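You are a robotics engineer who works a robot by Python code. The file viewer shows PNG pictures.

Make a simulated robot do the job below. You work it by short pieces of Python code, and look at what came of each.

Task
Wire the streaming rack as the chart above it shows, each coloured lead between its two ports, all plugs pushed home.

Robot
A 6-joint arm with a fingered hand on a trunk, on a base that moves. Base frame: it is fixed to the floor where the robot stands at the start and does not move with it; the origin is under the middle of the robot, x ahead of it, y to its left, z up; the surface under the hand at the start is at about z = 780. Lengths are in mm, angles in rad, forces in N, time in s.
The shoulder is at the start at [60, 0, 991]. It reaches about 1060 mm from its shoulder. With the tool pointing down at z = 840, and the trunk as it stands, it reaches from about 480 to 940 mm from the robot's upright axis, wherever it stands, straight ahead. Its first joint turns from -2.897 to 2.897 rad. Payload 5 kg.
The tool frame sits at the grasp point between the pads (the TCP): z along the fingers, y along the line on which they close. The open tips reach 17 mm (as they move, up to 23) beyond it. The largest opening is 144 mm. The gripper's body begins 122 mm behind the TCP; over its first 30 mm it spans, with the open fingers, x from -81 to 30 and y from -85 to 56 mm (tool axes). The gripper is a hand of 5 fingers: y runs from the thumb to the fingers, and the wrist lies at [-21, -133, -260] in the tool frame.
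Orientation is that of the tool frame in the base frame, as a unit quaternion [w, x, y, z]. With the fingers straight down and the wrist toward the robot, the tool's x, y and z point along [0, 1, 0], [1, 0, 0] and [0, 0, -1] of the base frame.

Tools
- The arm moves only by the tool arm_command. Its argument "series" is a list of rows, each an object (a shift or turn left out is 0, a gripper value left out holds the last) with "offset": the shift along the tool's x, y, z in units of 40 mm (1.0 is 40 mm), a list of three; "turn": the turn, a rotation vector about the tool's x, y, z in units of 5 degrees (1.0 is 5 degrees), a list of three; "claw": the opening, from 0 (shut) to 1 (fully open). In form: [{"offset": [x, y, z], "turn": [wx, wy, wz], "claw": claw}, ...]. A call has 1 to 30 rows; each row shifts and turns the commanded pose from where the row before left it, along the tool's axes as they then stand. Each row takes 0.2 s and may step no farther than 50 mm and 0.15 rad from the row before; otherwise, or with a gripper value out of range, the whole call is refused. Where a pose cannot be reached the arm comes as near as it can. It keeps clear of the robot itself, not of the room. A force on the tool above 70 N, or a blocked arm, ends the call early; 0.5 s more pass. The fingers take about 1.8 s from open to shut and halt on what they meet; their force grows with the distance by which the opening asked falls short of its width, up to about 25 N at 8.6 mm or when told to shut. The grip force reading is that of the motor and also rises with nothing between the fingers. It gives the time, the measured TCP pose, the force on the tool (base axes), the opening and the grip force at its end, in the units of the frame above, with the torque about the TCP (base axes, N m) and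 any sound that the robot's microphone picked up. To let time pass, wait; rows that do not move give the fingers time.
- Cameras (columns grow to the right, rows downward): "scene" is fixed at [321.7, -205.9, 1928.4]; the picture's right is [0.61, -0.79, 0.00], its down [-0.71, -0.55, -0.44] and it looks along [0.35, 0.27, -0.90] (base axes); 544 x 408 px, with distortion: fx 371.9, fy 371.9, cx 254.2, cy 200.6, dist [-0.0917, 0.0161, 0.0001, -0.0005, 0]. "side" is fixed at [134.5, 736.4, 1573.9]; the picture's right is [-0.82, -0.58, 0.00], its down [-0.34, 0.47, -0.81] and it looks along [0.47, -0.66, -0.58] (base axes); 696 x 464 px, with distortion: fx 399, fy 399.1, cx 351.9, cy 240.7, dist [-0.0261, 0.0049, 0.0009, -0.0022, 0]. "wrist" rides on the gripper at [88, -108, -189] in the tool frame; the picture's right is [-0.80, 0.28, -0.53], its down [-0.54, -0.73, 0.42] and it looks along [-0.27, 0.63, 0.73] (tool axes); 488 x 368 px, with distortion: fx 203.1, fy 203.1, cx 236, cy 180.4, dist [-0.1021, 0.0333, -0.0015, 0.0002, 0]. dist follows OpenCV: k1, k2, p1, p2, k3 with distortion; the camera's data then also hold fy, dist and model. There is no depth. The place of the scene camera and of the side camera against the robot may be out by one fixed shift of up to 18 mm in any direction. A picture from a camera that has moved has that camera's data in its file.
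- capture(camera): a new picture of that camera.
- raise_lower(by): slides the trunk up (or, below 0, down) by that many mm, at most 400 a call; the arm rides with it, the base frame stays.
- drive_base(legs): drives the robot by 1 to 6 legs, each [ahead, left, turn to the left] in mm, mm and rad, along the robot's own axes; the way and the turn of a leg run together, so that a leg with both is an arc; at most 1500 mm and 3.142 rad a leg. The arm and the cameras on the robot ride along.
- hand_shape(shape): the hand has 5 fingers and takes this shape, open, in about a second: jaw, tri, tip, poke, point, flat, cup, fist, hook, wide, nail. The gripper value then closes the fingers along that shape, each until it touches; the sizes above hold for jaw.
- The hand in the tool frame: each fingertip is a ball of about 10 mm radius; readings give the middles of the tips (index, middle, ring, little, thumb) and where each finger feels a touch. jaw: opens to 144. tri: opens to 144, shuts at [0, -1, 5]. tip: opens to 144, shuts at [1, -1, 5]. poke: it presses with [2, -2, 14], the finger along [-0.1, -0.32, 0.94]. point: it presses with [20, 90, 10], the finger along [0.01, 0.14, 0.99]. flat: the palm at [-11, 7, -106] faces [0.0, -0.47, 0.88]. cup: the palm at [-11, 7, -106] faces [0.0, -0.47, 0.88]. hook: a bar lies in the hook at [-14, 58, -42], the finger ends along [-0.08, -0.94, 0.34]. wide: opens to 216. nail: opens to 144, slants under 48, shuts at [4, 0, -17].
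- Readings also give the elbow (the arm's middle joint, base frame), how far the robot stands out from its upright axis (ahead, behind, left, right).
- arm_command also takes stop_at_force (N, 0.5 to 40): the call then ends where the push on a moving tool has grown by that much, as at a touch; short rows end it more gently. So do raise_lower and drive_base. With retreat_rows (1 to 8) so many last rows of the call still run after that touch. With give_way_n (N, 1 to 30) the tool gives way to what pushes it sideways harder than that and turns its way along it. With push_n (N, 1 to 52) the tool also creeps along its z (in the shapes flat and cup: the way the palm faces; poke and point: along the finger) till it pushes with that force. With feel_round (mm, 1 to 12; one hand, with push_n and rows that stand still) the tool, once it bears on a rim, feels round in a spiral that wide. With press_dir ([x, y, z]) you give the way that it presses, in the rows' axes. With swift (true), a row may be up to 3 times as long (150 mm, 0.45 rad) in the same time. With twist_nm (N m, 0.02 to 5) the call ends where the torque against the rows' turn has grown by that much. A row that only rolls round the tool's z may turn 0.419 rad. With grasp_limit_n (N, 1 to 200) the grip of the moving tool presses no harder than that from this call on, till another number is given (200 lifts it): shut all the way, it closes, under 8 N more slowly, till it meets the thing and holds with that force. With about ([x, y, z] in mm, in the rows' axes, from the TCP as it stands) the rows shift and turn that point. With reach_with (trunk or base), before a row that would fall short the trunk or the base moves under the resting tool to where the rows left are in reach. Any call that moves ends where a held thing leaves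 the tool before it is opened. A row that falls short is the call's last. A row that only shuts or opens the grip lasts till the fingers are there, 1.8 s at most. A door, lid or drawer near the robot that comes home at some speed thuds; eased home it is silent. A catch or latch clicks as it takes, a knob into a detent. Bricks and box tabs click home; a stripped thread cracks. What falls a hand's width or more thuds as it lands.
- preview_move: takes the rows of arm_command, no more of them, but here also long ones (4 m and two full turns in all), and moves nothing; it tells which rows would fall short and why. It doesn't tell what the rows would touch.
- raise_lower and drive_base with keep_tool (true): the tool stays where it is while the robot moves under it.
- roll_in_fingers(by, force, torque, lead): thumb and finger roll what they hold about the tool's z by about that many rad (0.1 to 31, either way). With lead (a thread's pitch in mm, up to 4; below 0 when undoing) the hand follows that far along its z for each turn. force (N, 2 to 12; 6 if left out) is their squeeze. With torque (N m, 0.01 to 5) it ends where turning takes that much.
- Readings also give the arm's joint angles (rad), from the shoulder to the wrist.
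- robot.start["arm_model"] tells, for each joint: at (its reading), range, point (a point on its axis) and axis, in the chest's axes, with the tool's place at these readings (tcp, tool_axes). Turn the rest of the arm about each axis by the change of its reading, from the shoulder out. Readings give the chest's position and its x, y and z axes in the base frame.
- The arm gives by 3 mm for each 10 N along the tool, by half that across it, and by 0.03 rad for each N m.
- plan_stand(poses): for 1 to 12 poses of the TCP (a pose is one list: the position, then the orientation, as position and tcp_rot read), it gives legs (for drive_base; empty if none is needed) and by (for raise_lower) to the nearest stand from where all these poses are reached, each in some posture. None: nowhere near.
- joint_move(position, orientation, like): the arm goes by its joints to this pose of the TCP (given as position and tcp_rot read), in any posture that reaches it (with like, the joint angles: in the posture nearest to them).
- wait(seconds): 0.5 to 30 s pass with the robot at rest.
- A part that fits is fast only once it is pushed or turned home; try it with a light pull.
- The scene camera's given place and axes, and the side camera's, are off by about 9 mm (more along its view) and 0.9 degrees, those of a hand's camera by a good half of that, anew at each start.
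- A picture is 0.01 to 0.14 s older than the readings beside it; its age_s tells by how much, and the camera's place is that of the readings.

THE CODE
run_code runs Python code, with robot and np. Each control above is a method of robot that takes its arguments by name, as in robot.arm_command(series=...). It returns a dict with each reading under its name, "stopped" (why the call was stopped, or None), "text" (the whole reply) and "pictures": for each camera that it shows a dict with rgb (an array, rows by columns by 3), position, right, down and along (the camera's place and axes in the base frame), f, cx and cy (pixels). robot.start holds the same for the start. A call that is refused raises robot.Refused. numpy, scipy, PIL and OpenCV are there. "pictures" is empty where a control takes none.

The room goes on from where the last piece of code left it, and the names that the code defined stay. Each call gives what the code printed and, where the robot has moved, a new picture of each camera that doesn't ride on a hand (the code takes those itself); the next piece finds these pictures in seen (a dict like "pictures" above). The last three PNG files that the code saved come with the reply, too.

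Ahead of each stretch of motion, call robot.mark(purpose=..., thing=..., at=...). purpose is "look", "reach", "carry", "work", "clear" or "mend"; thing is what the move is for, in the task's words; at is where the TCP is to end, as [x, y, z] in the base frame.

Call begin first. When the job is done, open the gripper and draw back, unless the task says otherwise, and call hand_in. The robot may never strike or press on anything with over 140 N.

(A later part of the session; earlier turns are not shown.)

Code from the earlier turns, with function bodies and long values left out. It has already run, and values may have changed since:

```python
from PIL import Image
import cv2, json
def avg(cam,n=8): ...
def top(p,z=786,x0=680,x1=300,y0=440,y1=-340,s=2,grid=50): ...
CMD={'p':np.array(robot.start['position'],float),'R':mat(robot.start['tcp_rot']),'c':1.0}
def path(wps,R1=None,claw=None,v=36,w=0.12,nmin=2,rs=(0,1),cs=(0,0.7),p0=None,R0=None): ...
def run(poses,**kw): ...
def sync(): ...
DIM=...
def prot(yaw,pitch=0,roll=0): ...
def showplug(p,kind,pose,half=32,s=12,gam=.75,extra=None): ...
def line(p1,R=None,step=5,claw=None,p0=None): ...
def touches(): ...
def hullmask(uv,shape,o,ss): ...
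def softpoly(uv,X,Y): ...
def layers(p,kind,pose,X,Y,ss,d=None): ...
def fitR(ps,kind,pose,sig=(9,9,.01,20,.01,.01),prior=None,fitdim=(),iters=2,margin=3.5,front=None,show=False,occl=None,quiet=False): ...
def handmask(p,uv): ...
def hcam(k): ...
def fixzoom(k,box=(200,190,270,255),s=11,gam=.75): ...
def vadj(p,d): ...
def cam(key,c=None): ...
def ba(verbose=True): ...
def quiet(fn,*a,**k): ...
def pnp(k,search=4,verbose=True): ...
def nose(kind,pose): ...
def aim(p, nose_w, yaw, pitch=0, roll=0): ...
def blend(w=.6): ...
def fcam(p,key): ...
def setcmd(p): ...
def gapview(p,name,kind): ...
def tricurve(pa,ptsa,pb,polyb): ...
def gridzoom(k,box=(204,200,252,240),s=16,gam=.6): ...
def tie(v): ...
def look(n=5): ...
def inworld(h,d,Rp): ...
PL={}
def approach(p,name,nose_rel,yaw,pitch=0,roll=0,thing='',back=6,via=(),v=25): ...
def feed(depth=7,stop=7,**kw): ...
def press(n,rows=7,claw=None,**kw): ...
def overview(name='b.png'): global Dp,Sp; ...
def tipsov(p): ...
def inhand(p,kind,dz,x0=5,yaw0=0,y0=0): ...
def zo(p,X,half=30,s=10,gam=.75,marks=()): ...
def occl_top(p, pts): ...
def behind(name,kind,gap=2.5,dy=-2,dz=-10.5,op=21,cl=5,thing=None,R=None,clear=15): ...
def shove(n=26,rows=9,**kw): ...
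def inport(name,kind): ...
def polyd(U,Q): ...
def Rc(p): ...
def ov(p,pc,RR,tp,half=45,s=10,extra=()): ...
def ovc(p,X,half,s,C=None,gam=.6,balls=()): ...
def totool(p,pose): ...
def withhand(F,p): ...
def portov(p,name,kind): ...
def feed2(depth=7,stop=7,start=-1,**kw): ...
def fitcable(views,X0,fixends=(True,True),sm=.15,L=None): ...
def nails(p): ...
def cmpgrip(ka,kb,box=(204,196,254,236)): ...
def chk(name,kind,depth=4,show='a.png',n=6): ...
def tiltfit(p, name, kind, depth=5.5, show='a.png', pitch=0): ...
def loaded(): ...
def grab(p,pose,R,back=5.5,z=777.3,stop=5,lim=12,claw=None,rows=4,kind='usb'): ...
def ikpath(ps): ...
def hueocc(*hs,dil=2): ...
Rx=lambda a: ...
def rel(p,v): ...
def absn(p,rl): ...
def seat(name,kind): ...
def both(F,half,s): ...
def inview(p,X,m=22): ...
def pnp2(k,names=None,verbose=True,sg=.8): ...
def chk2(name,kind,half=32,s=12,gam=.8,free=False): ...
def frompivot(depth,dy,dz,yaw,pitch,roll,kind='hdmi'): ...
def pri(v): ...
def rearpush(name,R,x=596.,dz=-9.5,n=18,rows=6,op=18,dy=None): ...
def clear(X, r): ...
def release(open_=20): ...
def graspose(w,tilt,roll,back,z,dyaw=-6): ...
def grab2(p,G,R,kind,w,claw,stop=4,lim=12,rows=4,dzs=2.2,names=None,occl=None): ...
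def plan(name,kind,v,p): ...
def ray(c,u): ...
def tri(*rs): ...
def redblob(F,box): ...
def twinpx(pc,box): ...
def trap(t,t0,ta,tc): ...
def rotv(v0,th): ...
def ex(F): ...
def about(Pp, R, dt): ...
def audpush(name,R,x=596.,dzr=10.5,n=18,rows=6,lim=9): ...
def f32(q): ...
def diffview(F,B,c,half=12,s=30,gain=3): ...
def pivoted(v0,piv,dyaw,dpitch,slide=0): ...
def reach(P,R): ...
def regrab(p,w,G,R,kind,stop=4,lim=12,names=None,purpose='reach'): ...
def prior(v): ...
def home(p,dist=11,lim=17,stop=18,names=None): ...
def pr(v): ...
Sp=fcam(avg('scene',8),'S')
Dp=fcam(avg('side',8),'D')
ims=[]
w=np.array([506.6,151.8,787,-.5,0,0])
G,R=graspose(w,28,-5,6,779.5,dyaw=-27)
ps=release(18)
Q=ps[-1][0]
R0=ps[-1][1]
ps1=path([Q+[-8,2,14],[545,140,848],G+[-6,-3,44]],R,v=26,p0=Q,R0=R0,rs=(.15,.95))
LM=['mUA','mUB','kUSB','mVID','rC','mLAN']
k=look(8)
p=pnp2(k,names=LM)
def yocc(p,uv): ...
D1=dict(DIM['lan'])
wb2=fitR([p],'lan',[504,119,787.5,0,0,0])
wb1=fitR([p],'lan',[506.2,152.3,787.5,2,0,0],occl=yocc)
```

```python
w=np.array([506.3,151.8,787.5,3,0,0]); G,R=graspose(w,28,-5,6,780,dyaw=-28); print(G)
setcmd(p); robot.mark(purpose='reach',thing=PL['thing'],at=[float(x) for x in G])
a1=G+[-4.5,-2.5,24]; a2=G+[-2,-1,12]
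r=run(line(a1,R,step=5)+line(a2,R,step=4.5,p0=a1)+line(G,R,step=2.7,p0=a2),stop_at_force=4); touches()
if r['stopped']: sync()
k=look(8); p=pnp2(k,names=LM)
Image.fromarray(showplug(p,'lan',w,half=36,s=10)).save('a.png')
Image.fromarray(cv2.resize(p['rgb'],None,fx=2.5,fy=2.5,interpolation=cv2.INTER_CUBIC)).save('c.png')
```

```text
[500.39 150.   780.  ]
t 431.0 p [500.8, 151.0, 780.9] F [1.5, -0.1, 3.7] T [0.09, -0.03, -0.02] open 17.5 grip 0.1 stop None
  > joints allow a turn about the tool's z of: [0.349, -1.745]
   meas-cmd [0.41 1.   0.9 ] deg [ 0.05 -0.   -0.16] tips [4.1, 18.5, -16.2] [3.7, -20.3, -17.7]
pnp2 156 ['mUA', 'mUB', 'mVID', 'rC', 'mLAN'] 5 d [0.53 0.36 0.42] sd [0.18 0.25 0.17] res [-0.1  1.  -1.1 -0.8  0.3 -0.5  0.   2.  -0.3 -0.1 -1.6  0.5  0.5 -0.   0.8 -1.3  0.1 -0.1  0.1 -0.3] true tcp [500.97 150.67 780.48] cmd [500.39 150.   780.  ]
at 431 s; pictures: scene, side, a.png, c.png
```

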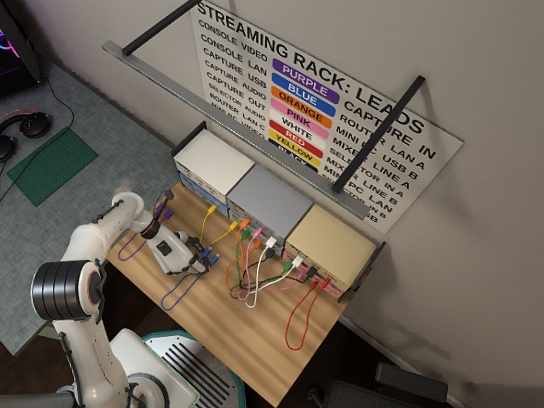

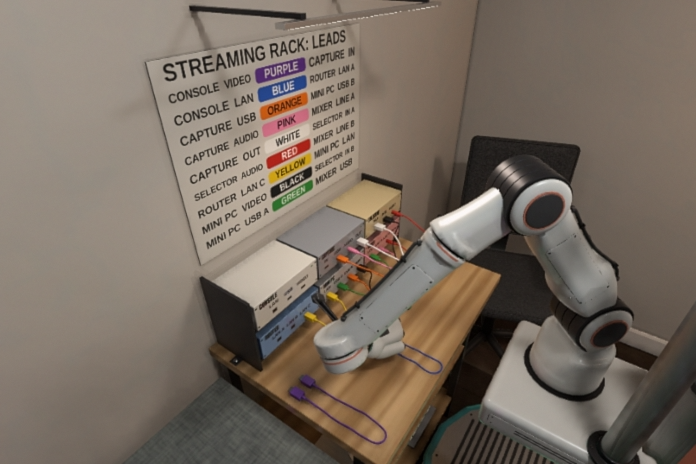

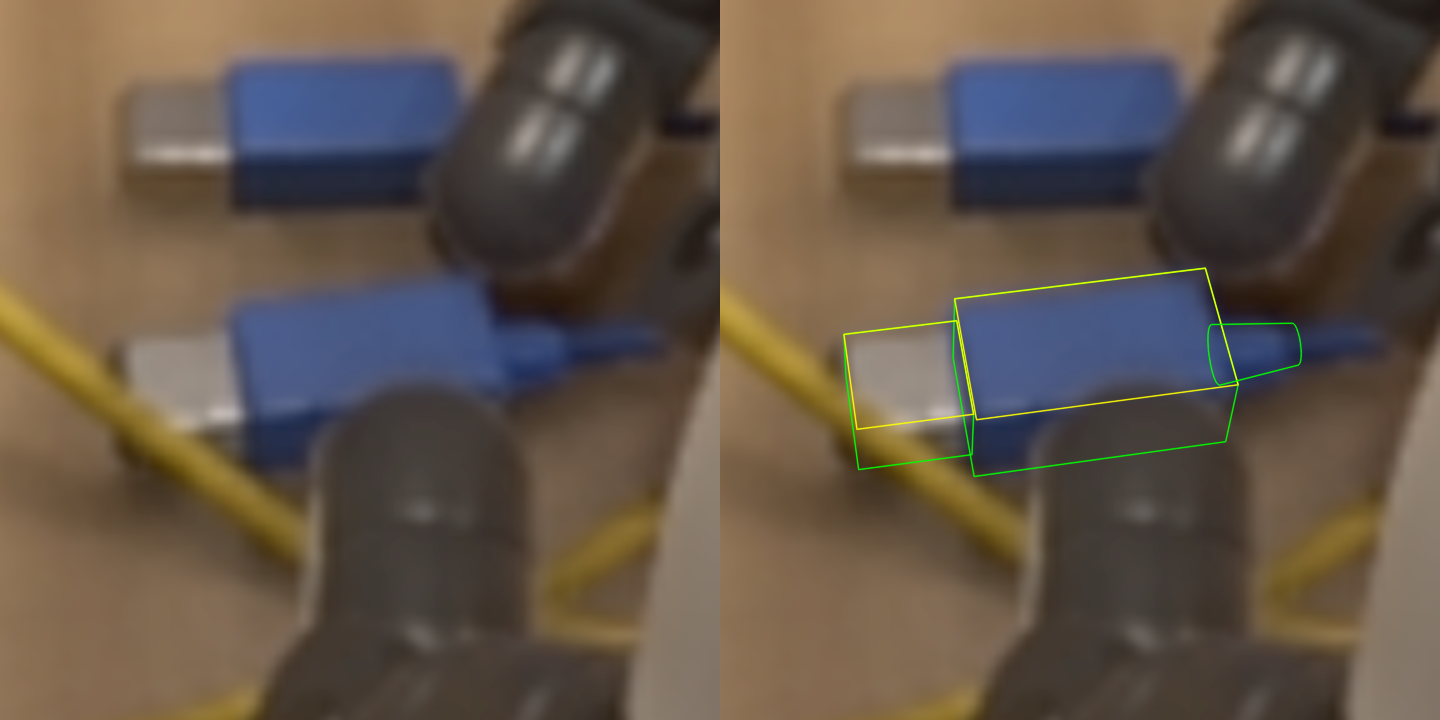

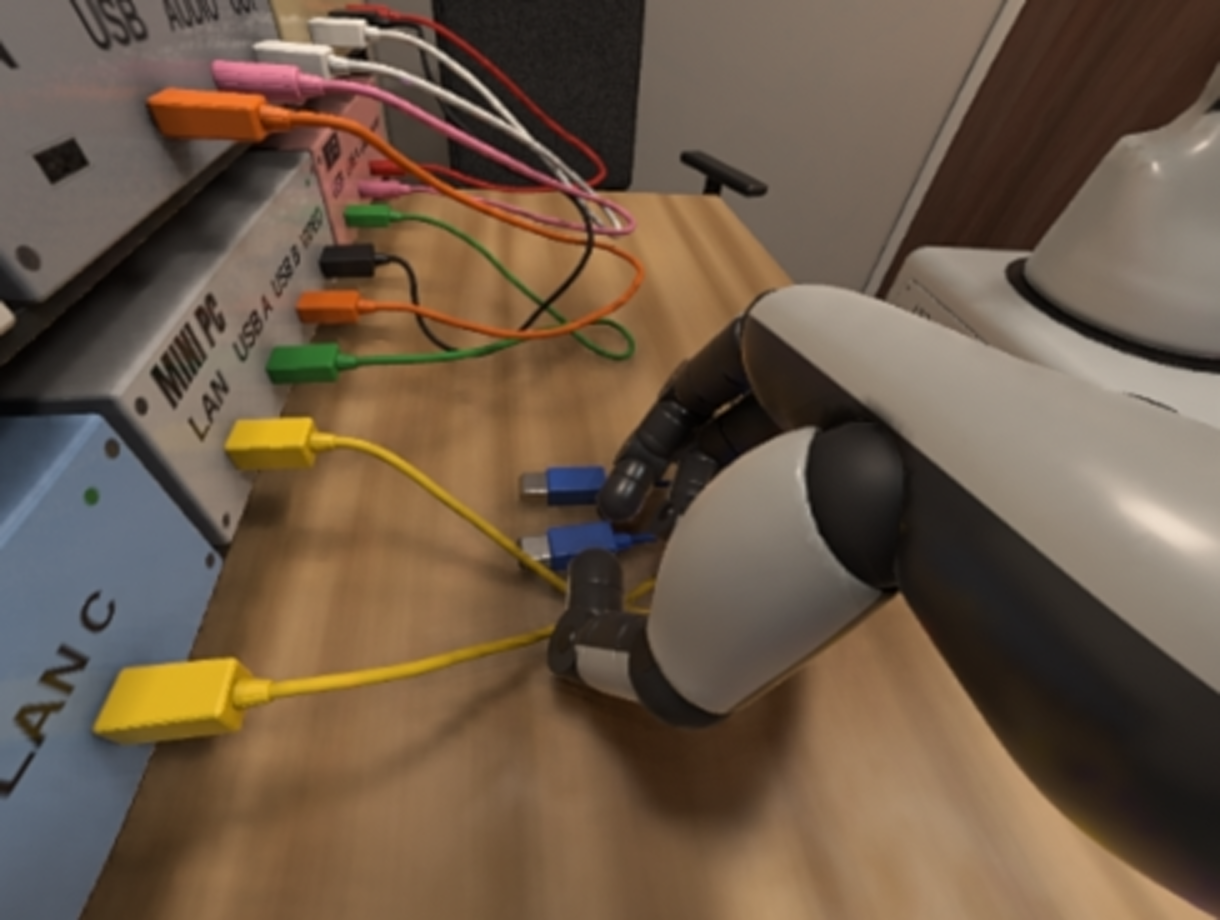

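```python
w=fitR([p],'lan',[507,152.4,787.5,3,0,0],occl=yocc)
setcmd(p); G=CMD['p']+[2.5,.3,.4]; R=prot(3)@CMD['R']
r=run([(G,R,None)]+[(G,R,0.)]*4,grasp_limit_n=12); touches()
k=look(6); p=pnp2(k,names=LM); v=fitR([p],'lan',w+[0,0,0,-10,0,0],occl=yocc); print('tcp in plug',prot(v[3]).T@(p['tcp']-v[:3]),'nails',[prot(v[3]).T@(x-v[:3]) for x in nails(p)])
Image.fromarray(showplug(p,'lan',v,half=32,s=12)).save('a.png')
```

```text
lan pose [506.87 152.31 787.5    2.75   0.     0.  ] sd [0.04 0.03 0.01 0.13 0.01 0.01] rms 1.28 {}
t 432.9 p [503.3, 152.2, 781.3] F [0.4, -1.0, 1.5] T [0.01, 0.04, -0.03] open 9.2 grip 12.0 stop None
  > mean force: [0.06, -0.13, 2.59]
  > touch: [[0.2, 6.2, -10.3], -, -, -, [1.9, -7.6, -8.8]]
  > joints allow a turn about the tool's z of: [0.349, -1.745]
   meas-cmd [-0.17  1.23  0.42] deg [ 0.22  0.06 -0.14] tips [5.2, 13.8, -16.0] [3.7, -16.4, -18.0]
touch world [[496.6, 149.0, 790.7], None, None, None, [503.8, 160.9, 789.3]]
pnp2 157 ['mUA', 'mUB', 'mVID', 'rC', 'mLAN'] 5 d [ 0.44 -0.52  0.91] sd [0.21 0.29 0.18] res [-0.3  1.1 -1.6 -1.3 -0.5 -0.6  0.4  2.2 -0.8 -0.3 -1.4  0.6  0.3 -0.1  1.2 -1.1  0.4  0.1  0.1 -0.4] true tcp [503.41 150.75 780.97] cmd [503.47 150.97 780.88]
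lan pose [509.58 152.   787.51 -11.09  -0.     0.  ] sd [0.04 0.05 0.01 0.22 0.01 0.01] rms 1.16 {}
tcp in plug [-5.82 -2.42 -6.54] nails [array([-6.08, -8.61,  2.62]), array([-4.88,  6.61,  1.58])]
at 433 s; pictures: scene, side, a.png
```

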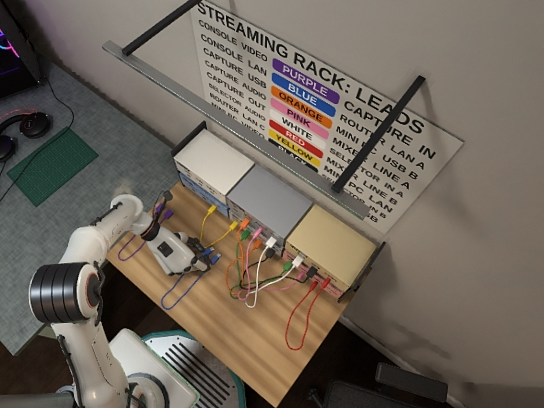

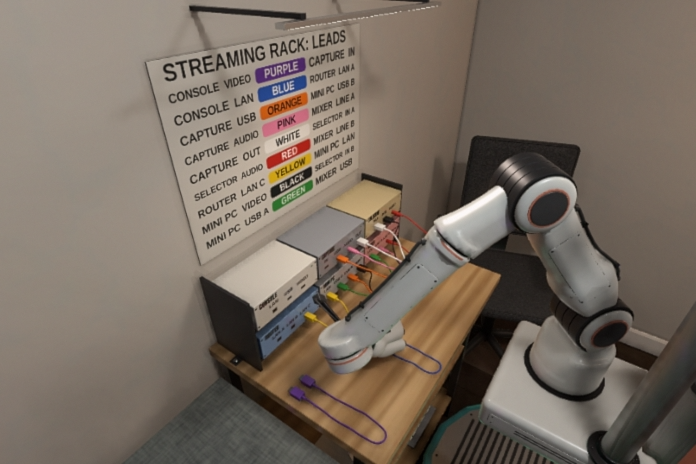

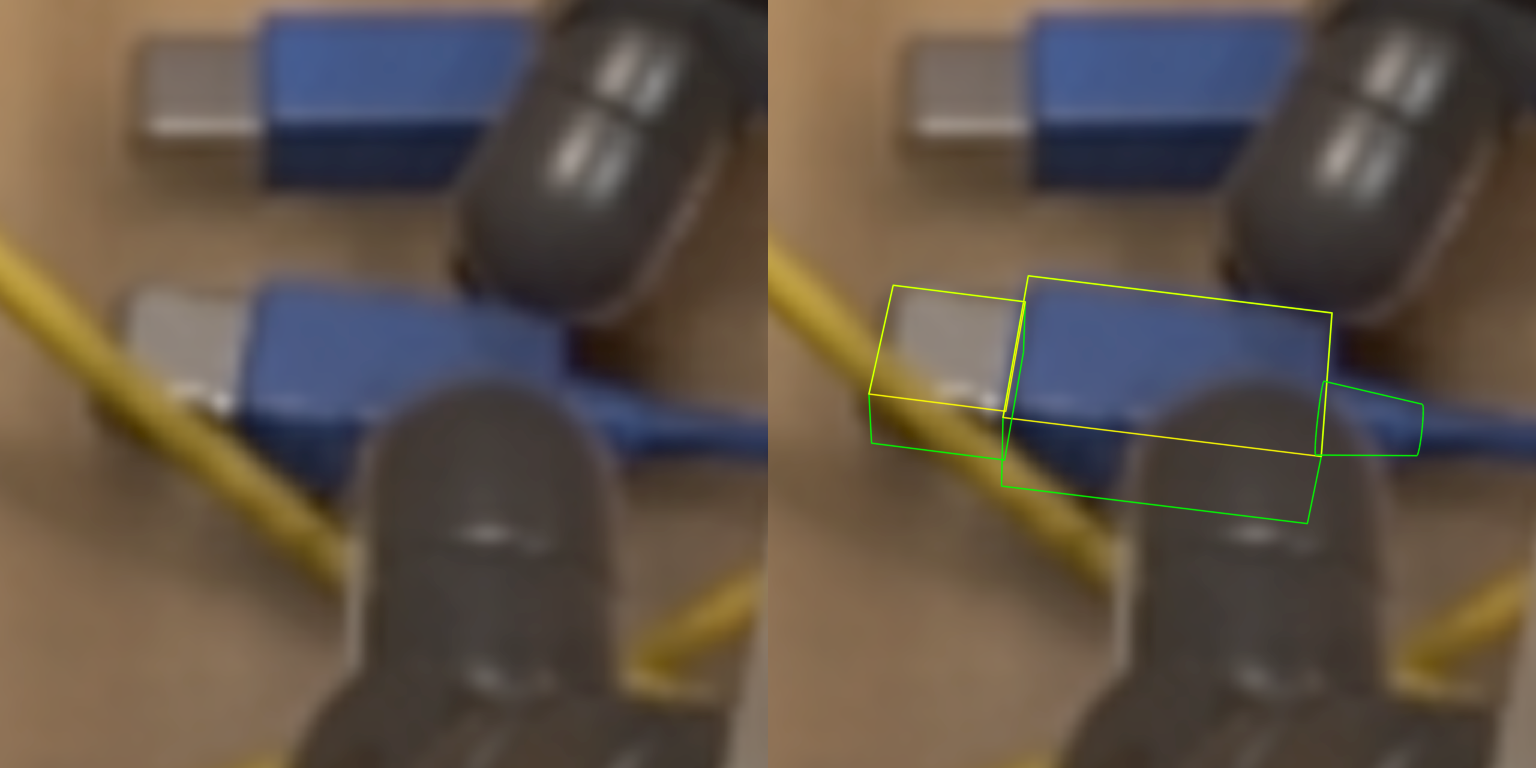

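```python
v=np.array([509.3,152.1,787.3,-11.5,0,0]); RL=rel(p,v); kg=k
port,Rw,T0=plan('rA','lan',v,p); print(port,T0,port-T0)
setcmd(p); robot.mark(purpose='carry',thing=PL['thing'],at=[float(x) for x in T0])
P0=CMD['p'].copy()
ps0=line(P0+[-3,-.5,6],CMD['R'],step=4)+line(P0+[-22,-2,26],CMD['R'],step=10,p0=P0+[-3,-.5,6])
ps=path([[474,160,835],[468,230,866],[500,312,862],[555,319,838],T0-[12,0,0]],Rw,v=30,rs=(.15,.8),p0=ps0[-1][0])
print([round(clear(a+b@[88,-108,-189],22)) for a,b,c in ps], clear(T0+[15,0,0]+Rw@[88,-108,-189],22)); ikpath(ps0+ps)
r=run(ps0+ps); touches()
k=look(8); p=pnp2(k,names=LM); v0=absn(p,RL); cmpgrip(kg,k,box=(200,190,260,236)); print(v0,nose('lan',v0))
Image.fromarray(showplug(p,'lan',v0,half=40,s=10,extra=portov(p,'rA','lan'))).save('a.png')
```

```text
[636.01 315.64 835.08] [604.74 313.29 828.75] [31.27  2.35  6.33]
[107, 116, 128, 139, 146, 146, 144, 141, 123, 101, 80, 67, 63] 55.82946885294379
max err 7.0093482213349424e-12
t 437.1 p [592.2, 314.2, 827.3] F [-0.8, -0.3, -0.3] T [0.01, 0.03, 0.0] open 7.9 grip 5.0 stop None
  > touch: [[-1.4, 7.0, -7.4], -, -, -, [-2.2, -8.2, -7.5]]
  > joints allow a turn about the tool's z of: [0.873, -2.618]
   meas-cmd [-0.54  0.91 -1.45] deg [ 0.09 -0.15  0.23] tips [4.0, 14.5, -14.9] [2.5, -17.1, -18.5]
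touch world [[586.1, 308.7, 833.5], None, None, None, [588.2, 323.7, 832.0]]
pnp2 158 ['mUA', 'mUB', 'kUSB', 'mVID', 'rC', 'mLAN'] 7 d [ 1.62 -0.79 -0.71] sd [0.16 0.27 0.2 ] res [-0.1  0.2 -0.4 -1.4 -2.7 -0.9  0.3 -0.7  0.4  1.5  0.7  0.2 -0.8  0.4 -0.8 -0.  -0.4  0.1  0.7 -0.2  0.6  0.   0.2  0.1 -0.8 -0.2] true tcp [594.31 313.44 827.77] cmd [592.74 313.29 828.75]
[599.81 315.95 834.11   0.17   0.03   0.08] [625.56 316.02 834.12]
at 437 s; pictures: scene, side, c.png, a.png
```

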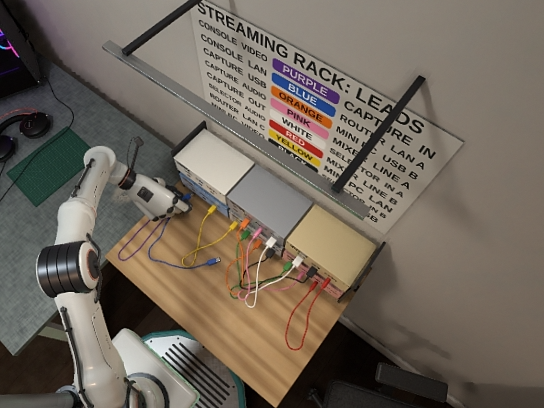

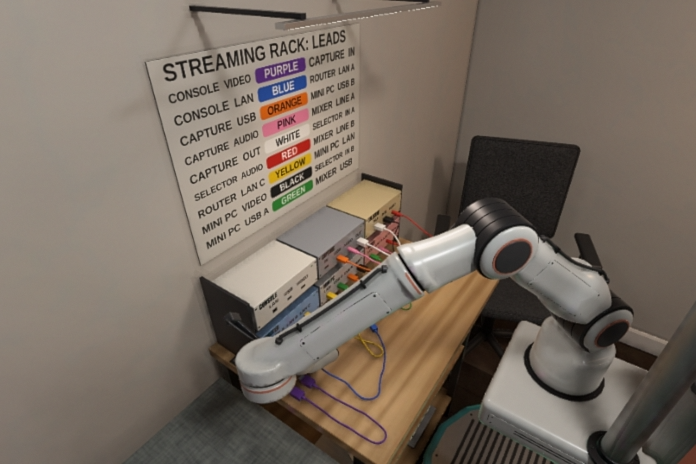

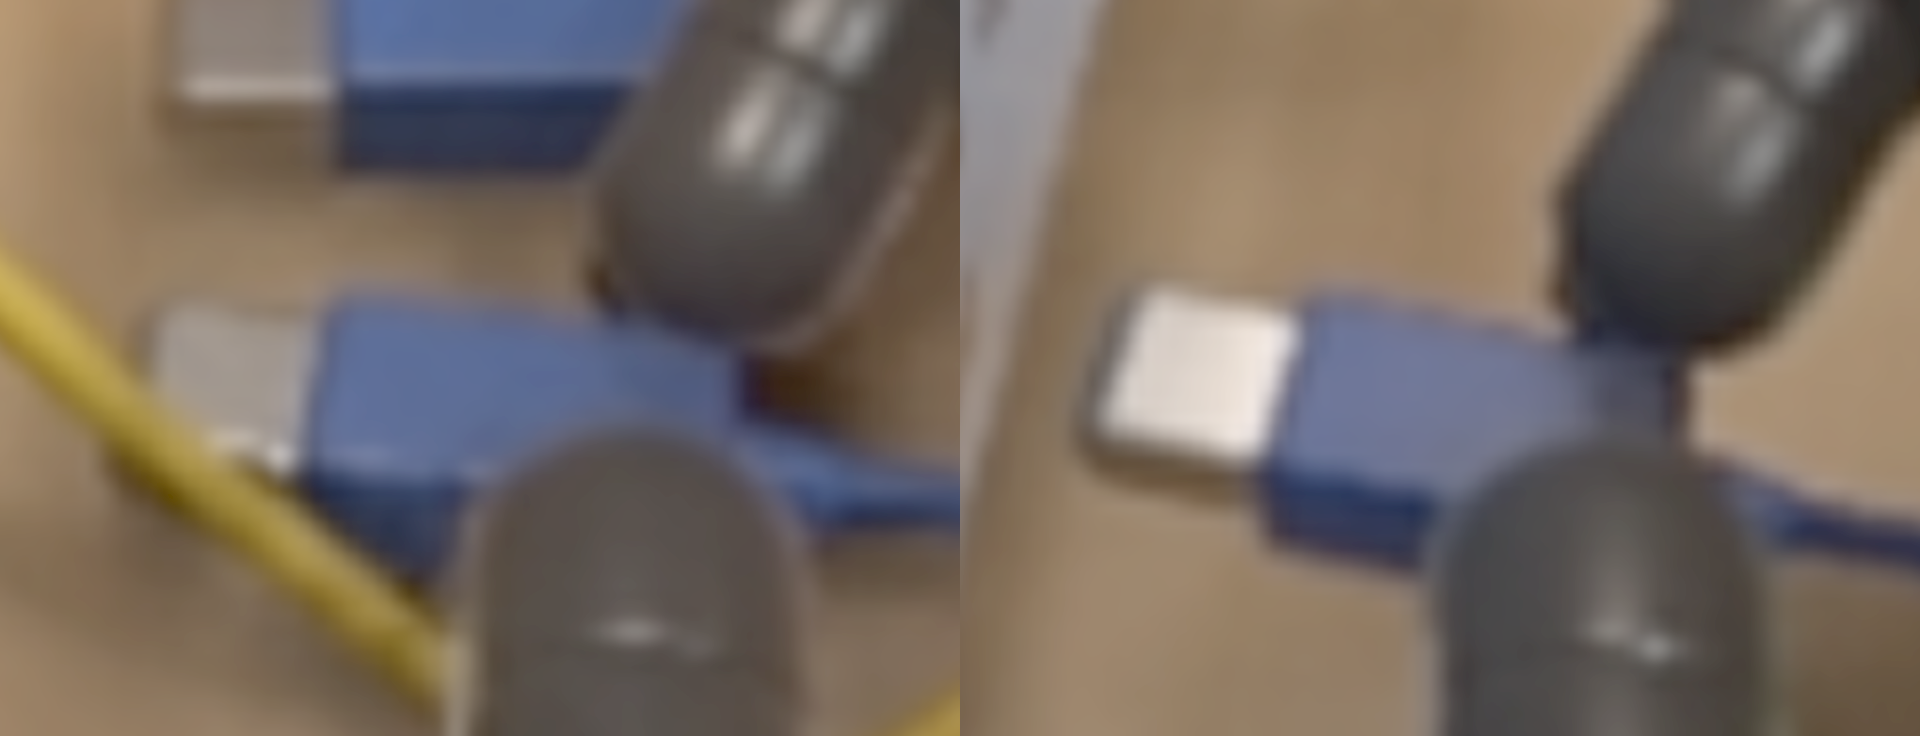

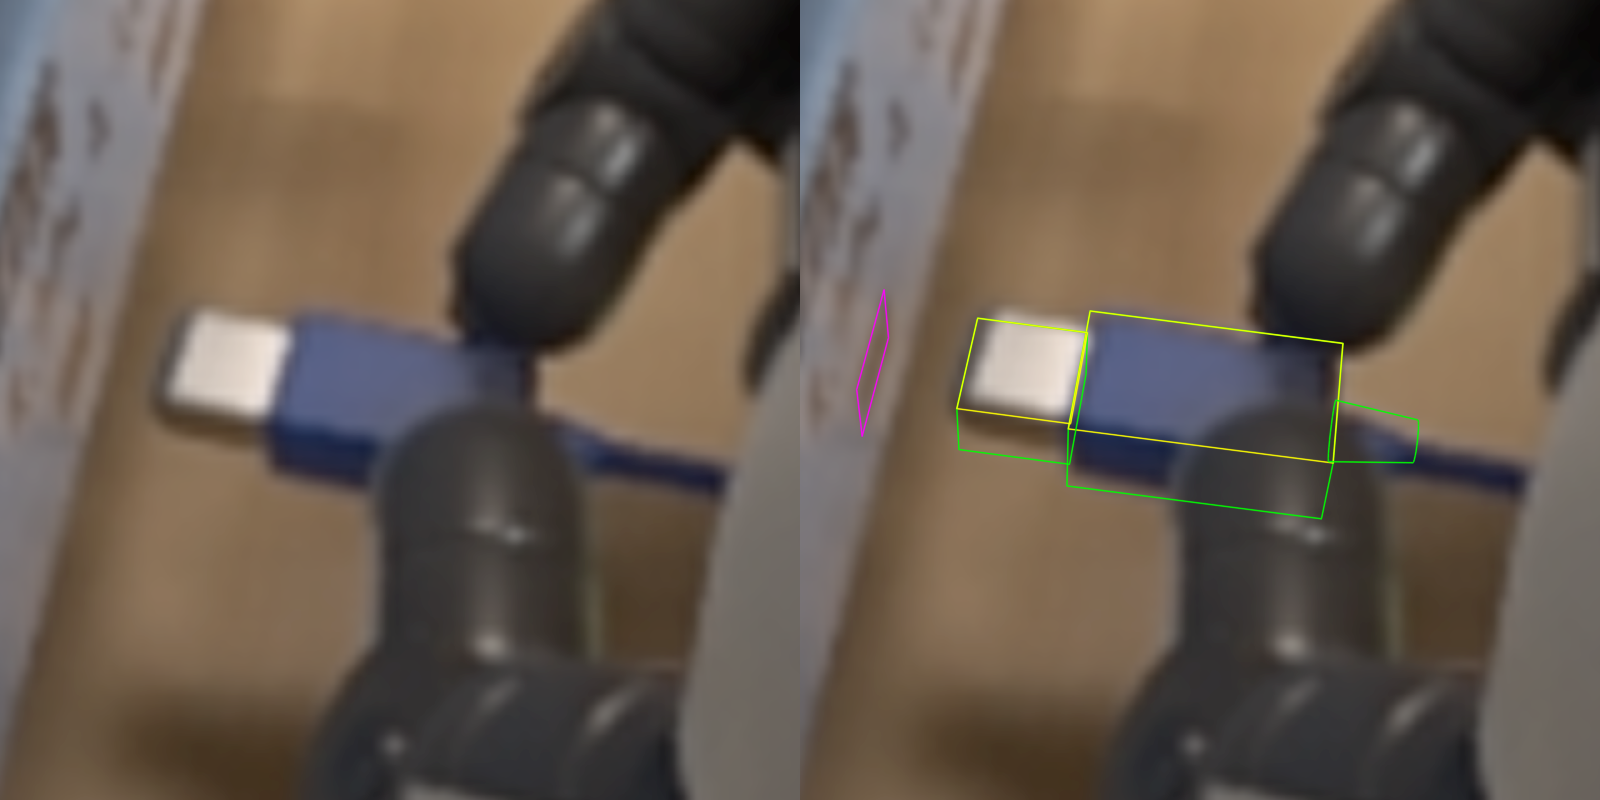

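```python
D_=avg('scene',30); Fd=withhand(fcam(D_,'S'),p)
tw=[p['tcp']+p['R']@np.array(t) for t in ([-1.4,7.0,-7.4],[-2.2,-8.2,-7.5])]; mid=(tw[0]+tw[1])/2; print(mid)
def prior(v):
    l=prot(*v[3:6]).T@(mid-v[:3]); return [l[1]/.25]
for h in (11.3,10):
    DIM['lan']=dict(D1,h=h)
    va=fitR([p],'lan',v0,sig=(9,9,3,20,8,3),prior=prior,margin=2.5); print(nose('lan',va))
    vb=fitR([p,Fd],'lan',va,sig=(9,9,3,20,8,3),prior=prior,margin=2.5); print(nose('lan',vb))
DIM['lan']=D1
Image.fromarray(np.vstack([showplug(p,'lan',vb,half=32,s=11),showplug(Fd,'lan',vb,half=16,s=22,extra=portov(Fd,'rA','lan'))])).save('a.png')
```

```text
[589.27 315.42 833.24]
lan pose [599.51 314.4  832.57  -4.05  -1.1   -7.58] sd [0.04 0.15 0.23 0.33 0.53 0.48] rms 1.29 {}
[625.19 312.58 832.07]
lan pose [599.5  314.36 832.51  -4.09  -1.09  -8.03] sd [0.04 0.1  0.16 0.29 0.47 0.47] rms 1.32 {}
[625.18 312.52 832.02]
lan pose [599.52 314.7  833.06  -3.32  -1.59  -1.97] sd [0.04 0.14 0.22 0.33 0.54 0.47] rms 1.26 {}
[625.22 313.21 832.34]
lan pose [599.53 314.47 832.69  -3.47  -1.61  -2.56] sd [0.04 0.09 0.14 0.24 0.38 0.47] rms 1.29 {}
[625.23 312.91 831.97]
at 437 s; pictures: a.png
```

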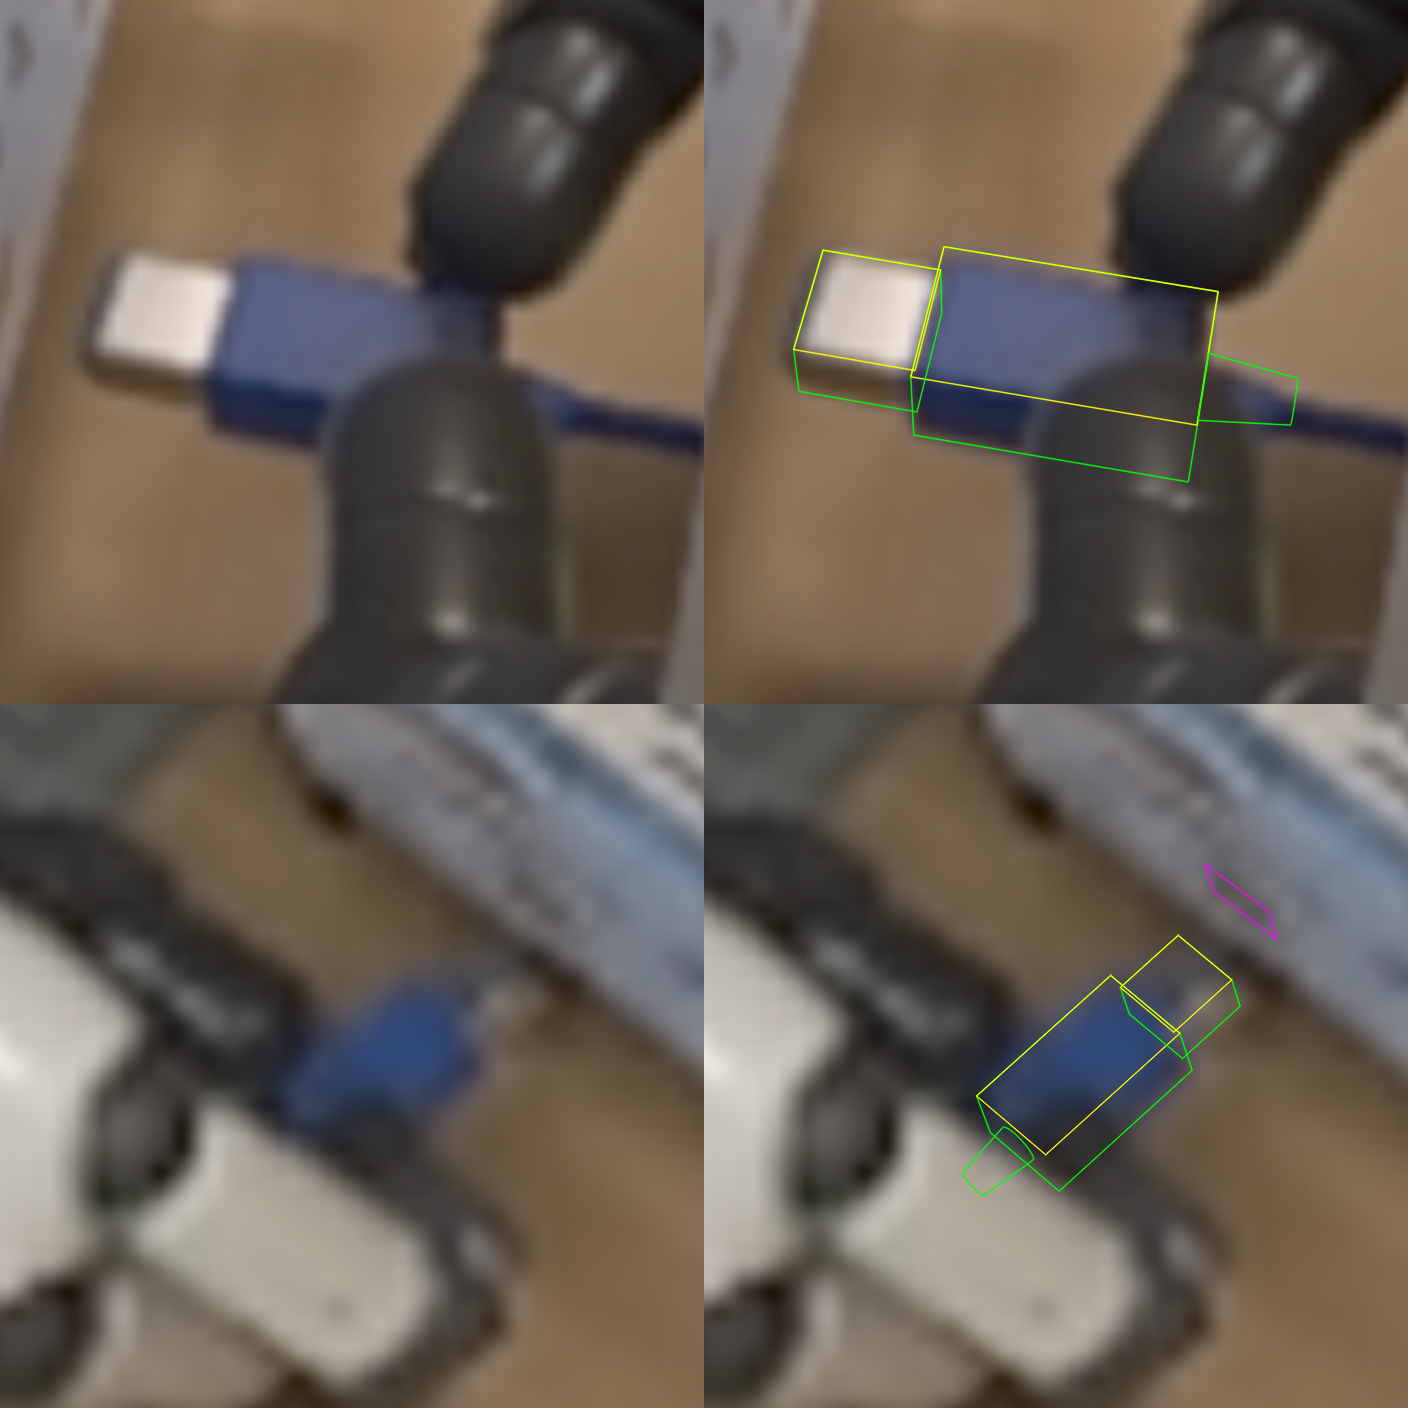

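```python
nw=np.array([625.4,313.0,832.5]); va=np.r_[nw-prot(-4.2,-.5,-1.5)@[25.75,0,0],-4.2,-.5,-1.5]; RL=rel(p,va); kg=k
approach(p,'rA',nw-p['tcp'],va[3],va[4],va[5],thing=PL['thing'],back=3.5)
k=look(6); p=pnp2(k,names=LM); v0=absn(p,RL); print(v0,nose('lan',v0),port); cmpgrip(kg,k,box=(200,190,260,236))
Image.fromarray(showplug(p,'lan',v0,half=36,s=10,extra=portov(p,'rA','lan'))).save('a.png')
e=port-nose('lan',v0); print(e)
```

```text
t 438.1 p [599.2, 315.7, 830.0] F [-0.2, 0.2, -0.7] T [-0.01, -0.01, -0.02] open 8.0 grip 6.6 stop None
  > touch: [[-2.2, 7.3, -7.8], -, -, -, [-2.1, -8.1, -8.0]]
  > joints allow a turn about the tool's z of: [1.047, -2.443]
   meas-cmd [-2.31  1.62 -0.04] deg [-0.05  0.29 -0.17] tips [4.1, 14.1, -15.9] [1.4, -17.3, -17.9]
off [-5.81  1.62 -0.04]
pnp2 159 ['mUA', 'mUB', 'kUSB', 'mVID', 'rC', 'mLAN'] 5 d [ 0.29 -0.47  0.37] sd [0.17 0.3  0.25] res [-0.4  0.3  0.  -1.2 -1.9 -0.4  0.  -0.6 -0.1  1.6  1.1  0.4 -0.6  0.  -0.9  1.1  0.2 -0.   0.4  0.3  0.4 -0.9] true tcp [600.04 314.16 829.55] cmd [601.51 314.08 830.04]
[605.33 315.82 834.56  -0.38  -0.35   0.03] [631.08 315.65 834.4 ] [636.01 315.64 835.08]
[ 4.93 -0.01  0.68]
at 438 s; pictures: scene, side, c.png, a.png
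```

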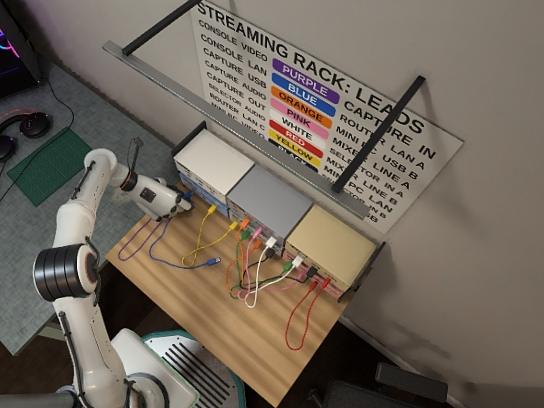

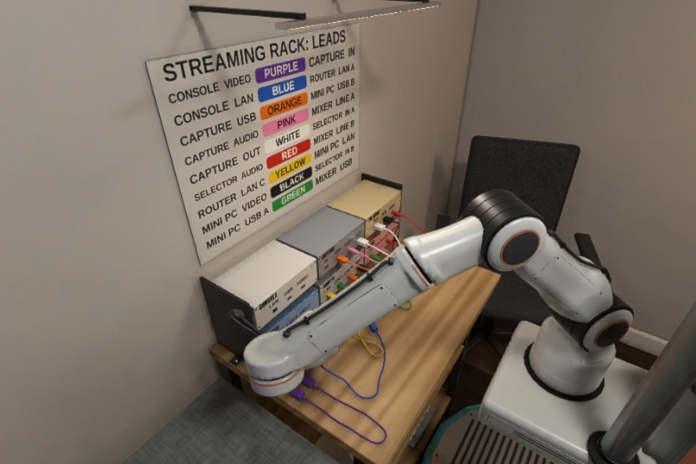

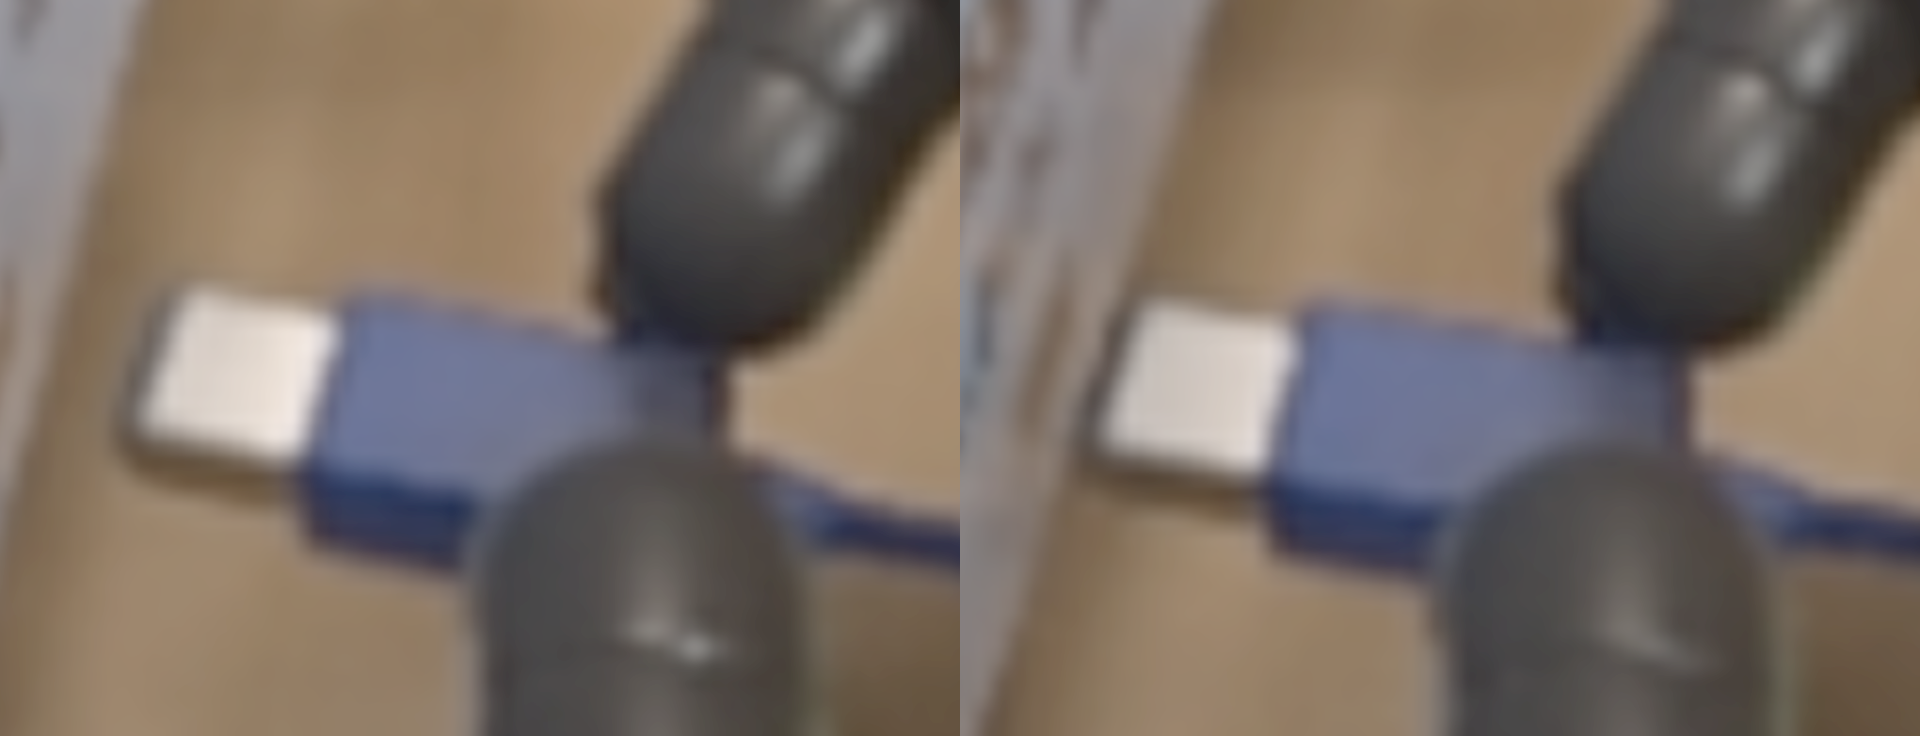

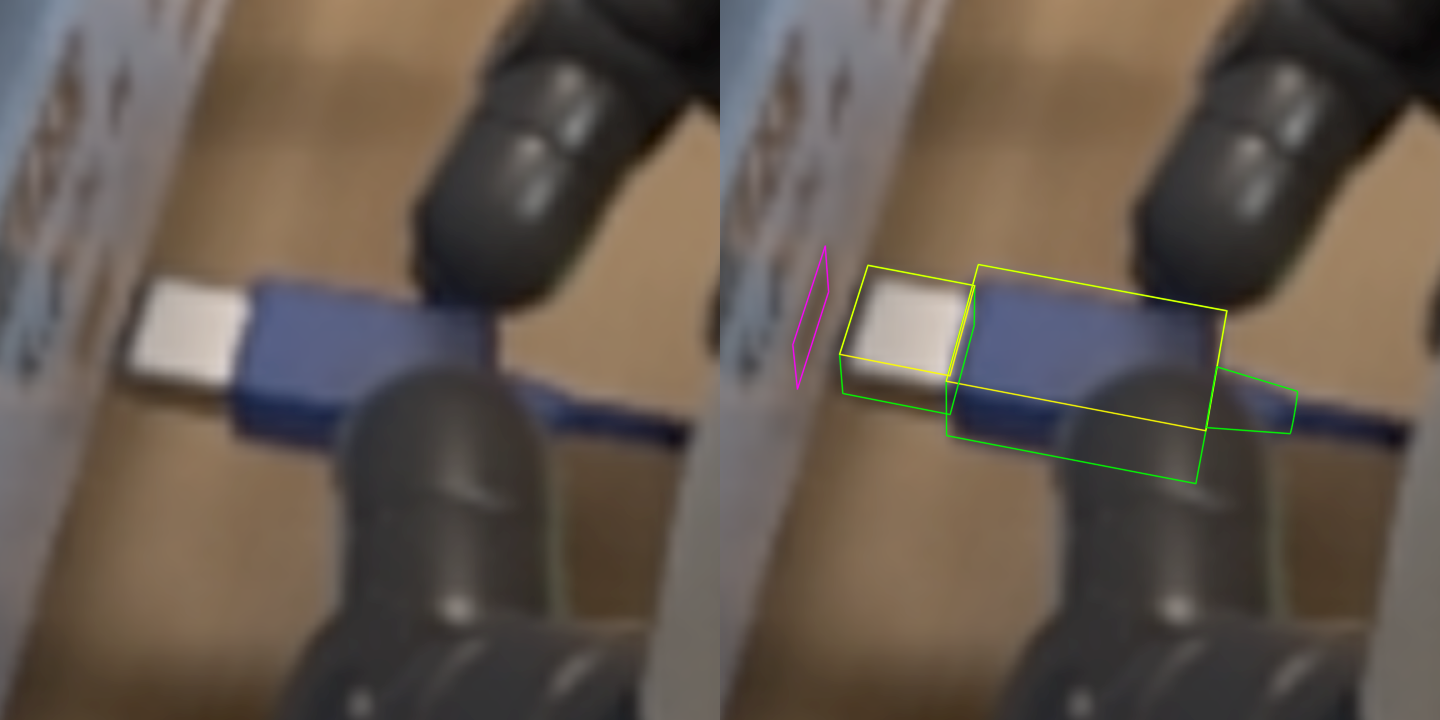

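```python
D_=avg('scene',40); Fd=withhand(fcam(D_,'S'),p)
tw=[p['tcp']+p['R']@np.array(t) for t in ([-1.8,7.15,-7.6],[-2.15,-8.15,-7.75])]; mid=(tw[0]+tw[1])/2; print(mid)
for h in (11.3,10):
    DIM['lan']=dict(D1,h=h)
    va=fitR([p],'lan',v0,sig=(9,9,3,20,8,3),prior=prior,margin=2.5); print(nose('lan',va))
    vb=fitR([p,Fd],'lan',va,sig=(9,9,3,20,8,3),prior=prior,margin=2.5); print(nose('lan',vb))
DIM['lan']=D1
Image.fromarray(np.vstack([showplug(p,'lan',vb,half=32,s=11,extra=portov(p,'rA','lan')),showplug(Fd,'lan',vb,half=16,s=22,extra=portov(Fd,'rA','lan'))])).save('a.png')
```

```text
[594.59 315.58 835.15]
lan pose [604.99 314.29 832.09   0.83  -2.48  -7.51] sd [0.04 0.16 0.25 0.19 0.32 0.48] rms 1.30 {}
[630.71 314.67 830.98]
lan pose [604.98 314.35 832.15   0.8   -2.46  -7.49] sd [0.04 0.11 0.17 0.19 0.31 0.47] rms 1.37 {}
[630.71 314.71 831.05]
lan pose [604.96 314.6  832.77   1.46  -3.24  -2.96] sd [0.05 0.15 0.23 0.21 0.35 0.47] rms 1.27 {}
[630.66 315.26 831.31]
lan pose [604.88 315.02 833.43   1.47  -3.14  -2.78] sd [0.04 0.09 0.14 0.2  0.33 0.47] rms 1.36 {}
[630.58 315.68 832.01]
at 438 s; pictures: a.png
```

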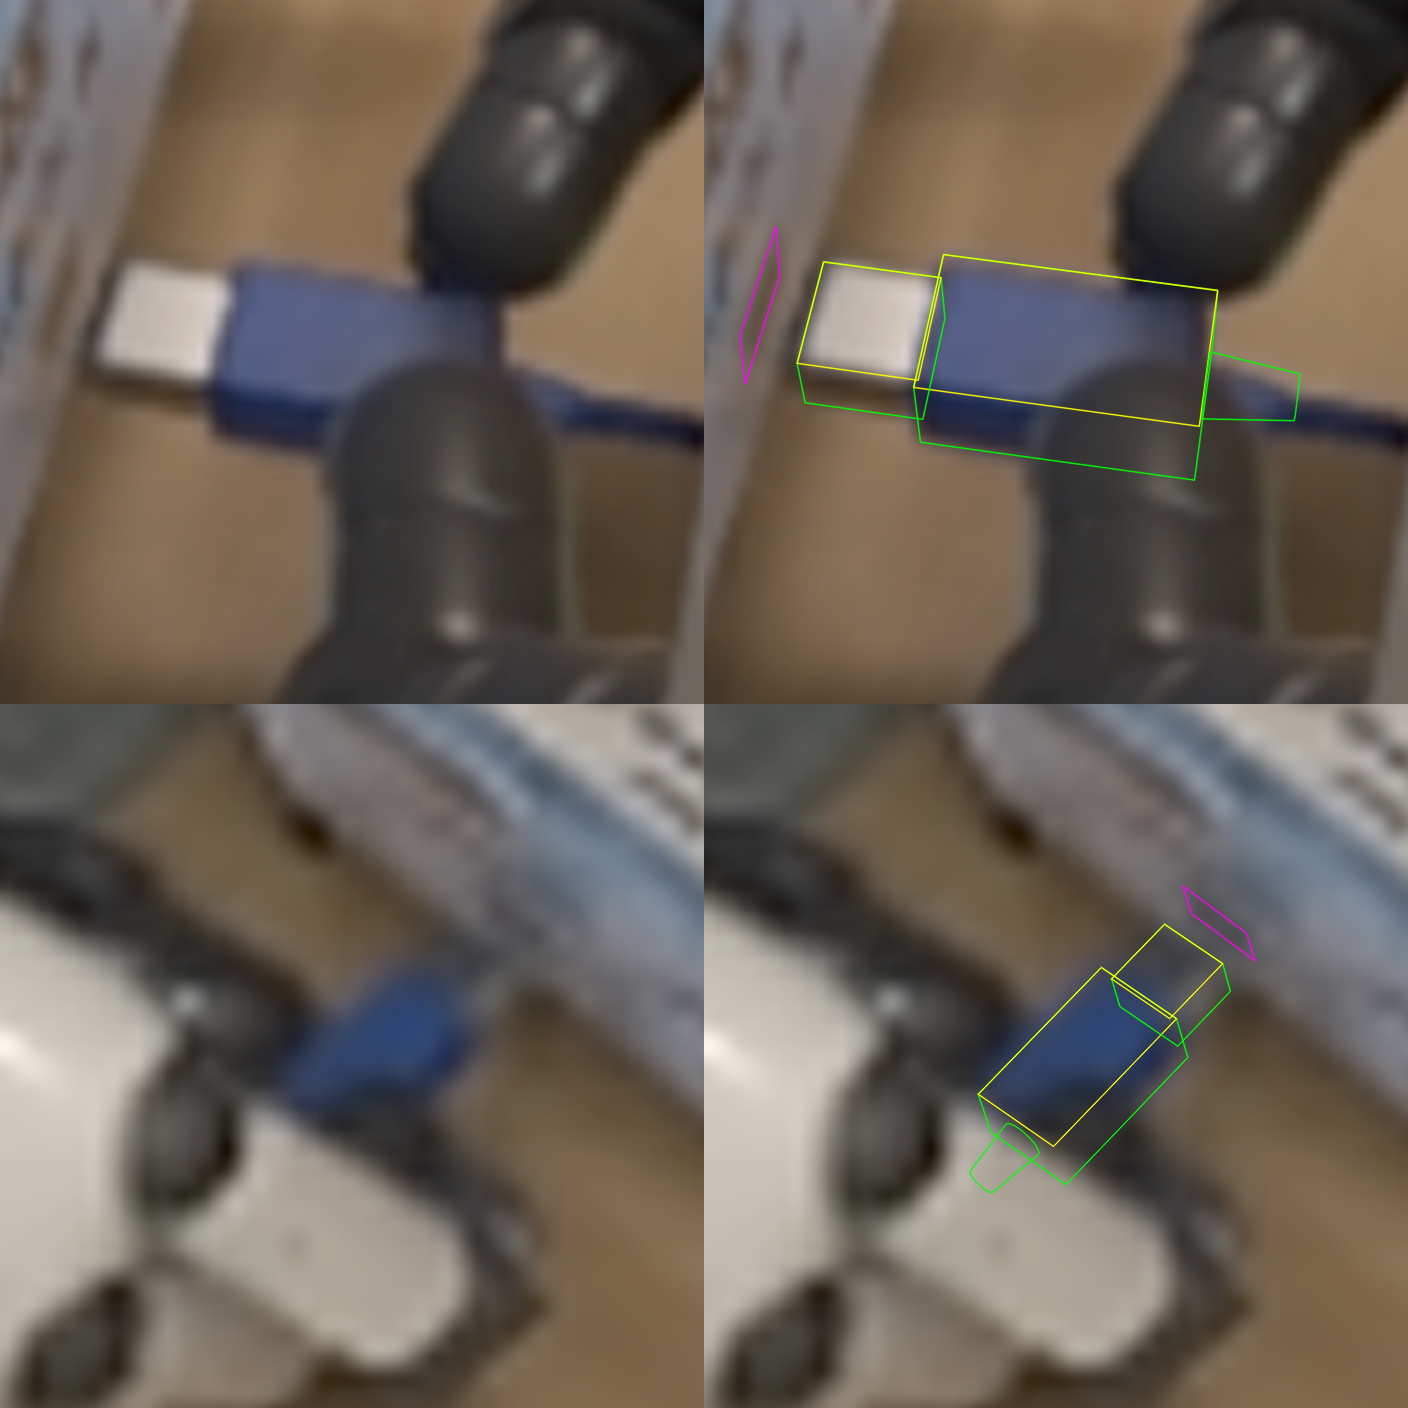

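```python
nw=np.array([630.7,316.0,832.7]); va=np.r_[nw-prot(.8,-1.8,-1)@[25.75,0,0],.8,-1.8,-1]; RL=rel(p,va); kg=k
setcmd(p); nt,Rw=aim(p,nw,.8,-1.8,-1); T0=port-Rw@nt; PL.update(T0=T0,Rw=Rw,nt=nt)
r=feed2(9,5,start=-3)
k=look(6); p=pnp2(k,names=LM); v0=absn(p,RL); print(nose('lan',v0)); cmpgrip(kg,k,box=(200,190,260,236))
```

```text
t 440.0 p [612.6, 314.3, 831.2] F [-3.7, 0.5, -0.8] T [0.02, 0.01, -0.03] open 7.2 grip 12.3 stop None
  > touch: [[-0.4, 6.5, -7.1], -, -, -, [-3.4, -8.5, -7.1]]
  > joints allow a turn about the tool's z of: [0.873, -2.443]
   meas-cmd [-1.84 -0.14  0.25] deg [-0.1  -0.13  0.06] tips [5.3, 13.1, -15.6] [1.9, -16.2, -17.7]
touch world [[607.6, 308.6, 837.2], None, None, None, [607.2, 323.7, 835.2]]
depth [ 7.16 -0.14  0.25]
pnp2 160 ['mUA', 'kUSB', 'rC', 'mLAN'] 5 d [ 1.92 -1.57  0.02] sd [0.16 0.3  0.25] res [-0.  -0.3 -1.1 -0.8 -0.8  1.1  0.9 -0.1 -0.6 -0.4 -0.6  0.1 -0.2  0.5  0.7  0.   0.3 -0.1] true tcp [614.03 313.55 831.4 ] cmd [614.44 314.44 830.95]
[644.58 314.78 835.68]
at 440 s; pictures: scene, side, c.png
```

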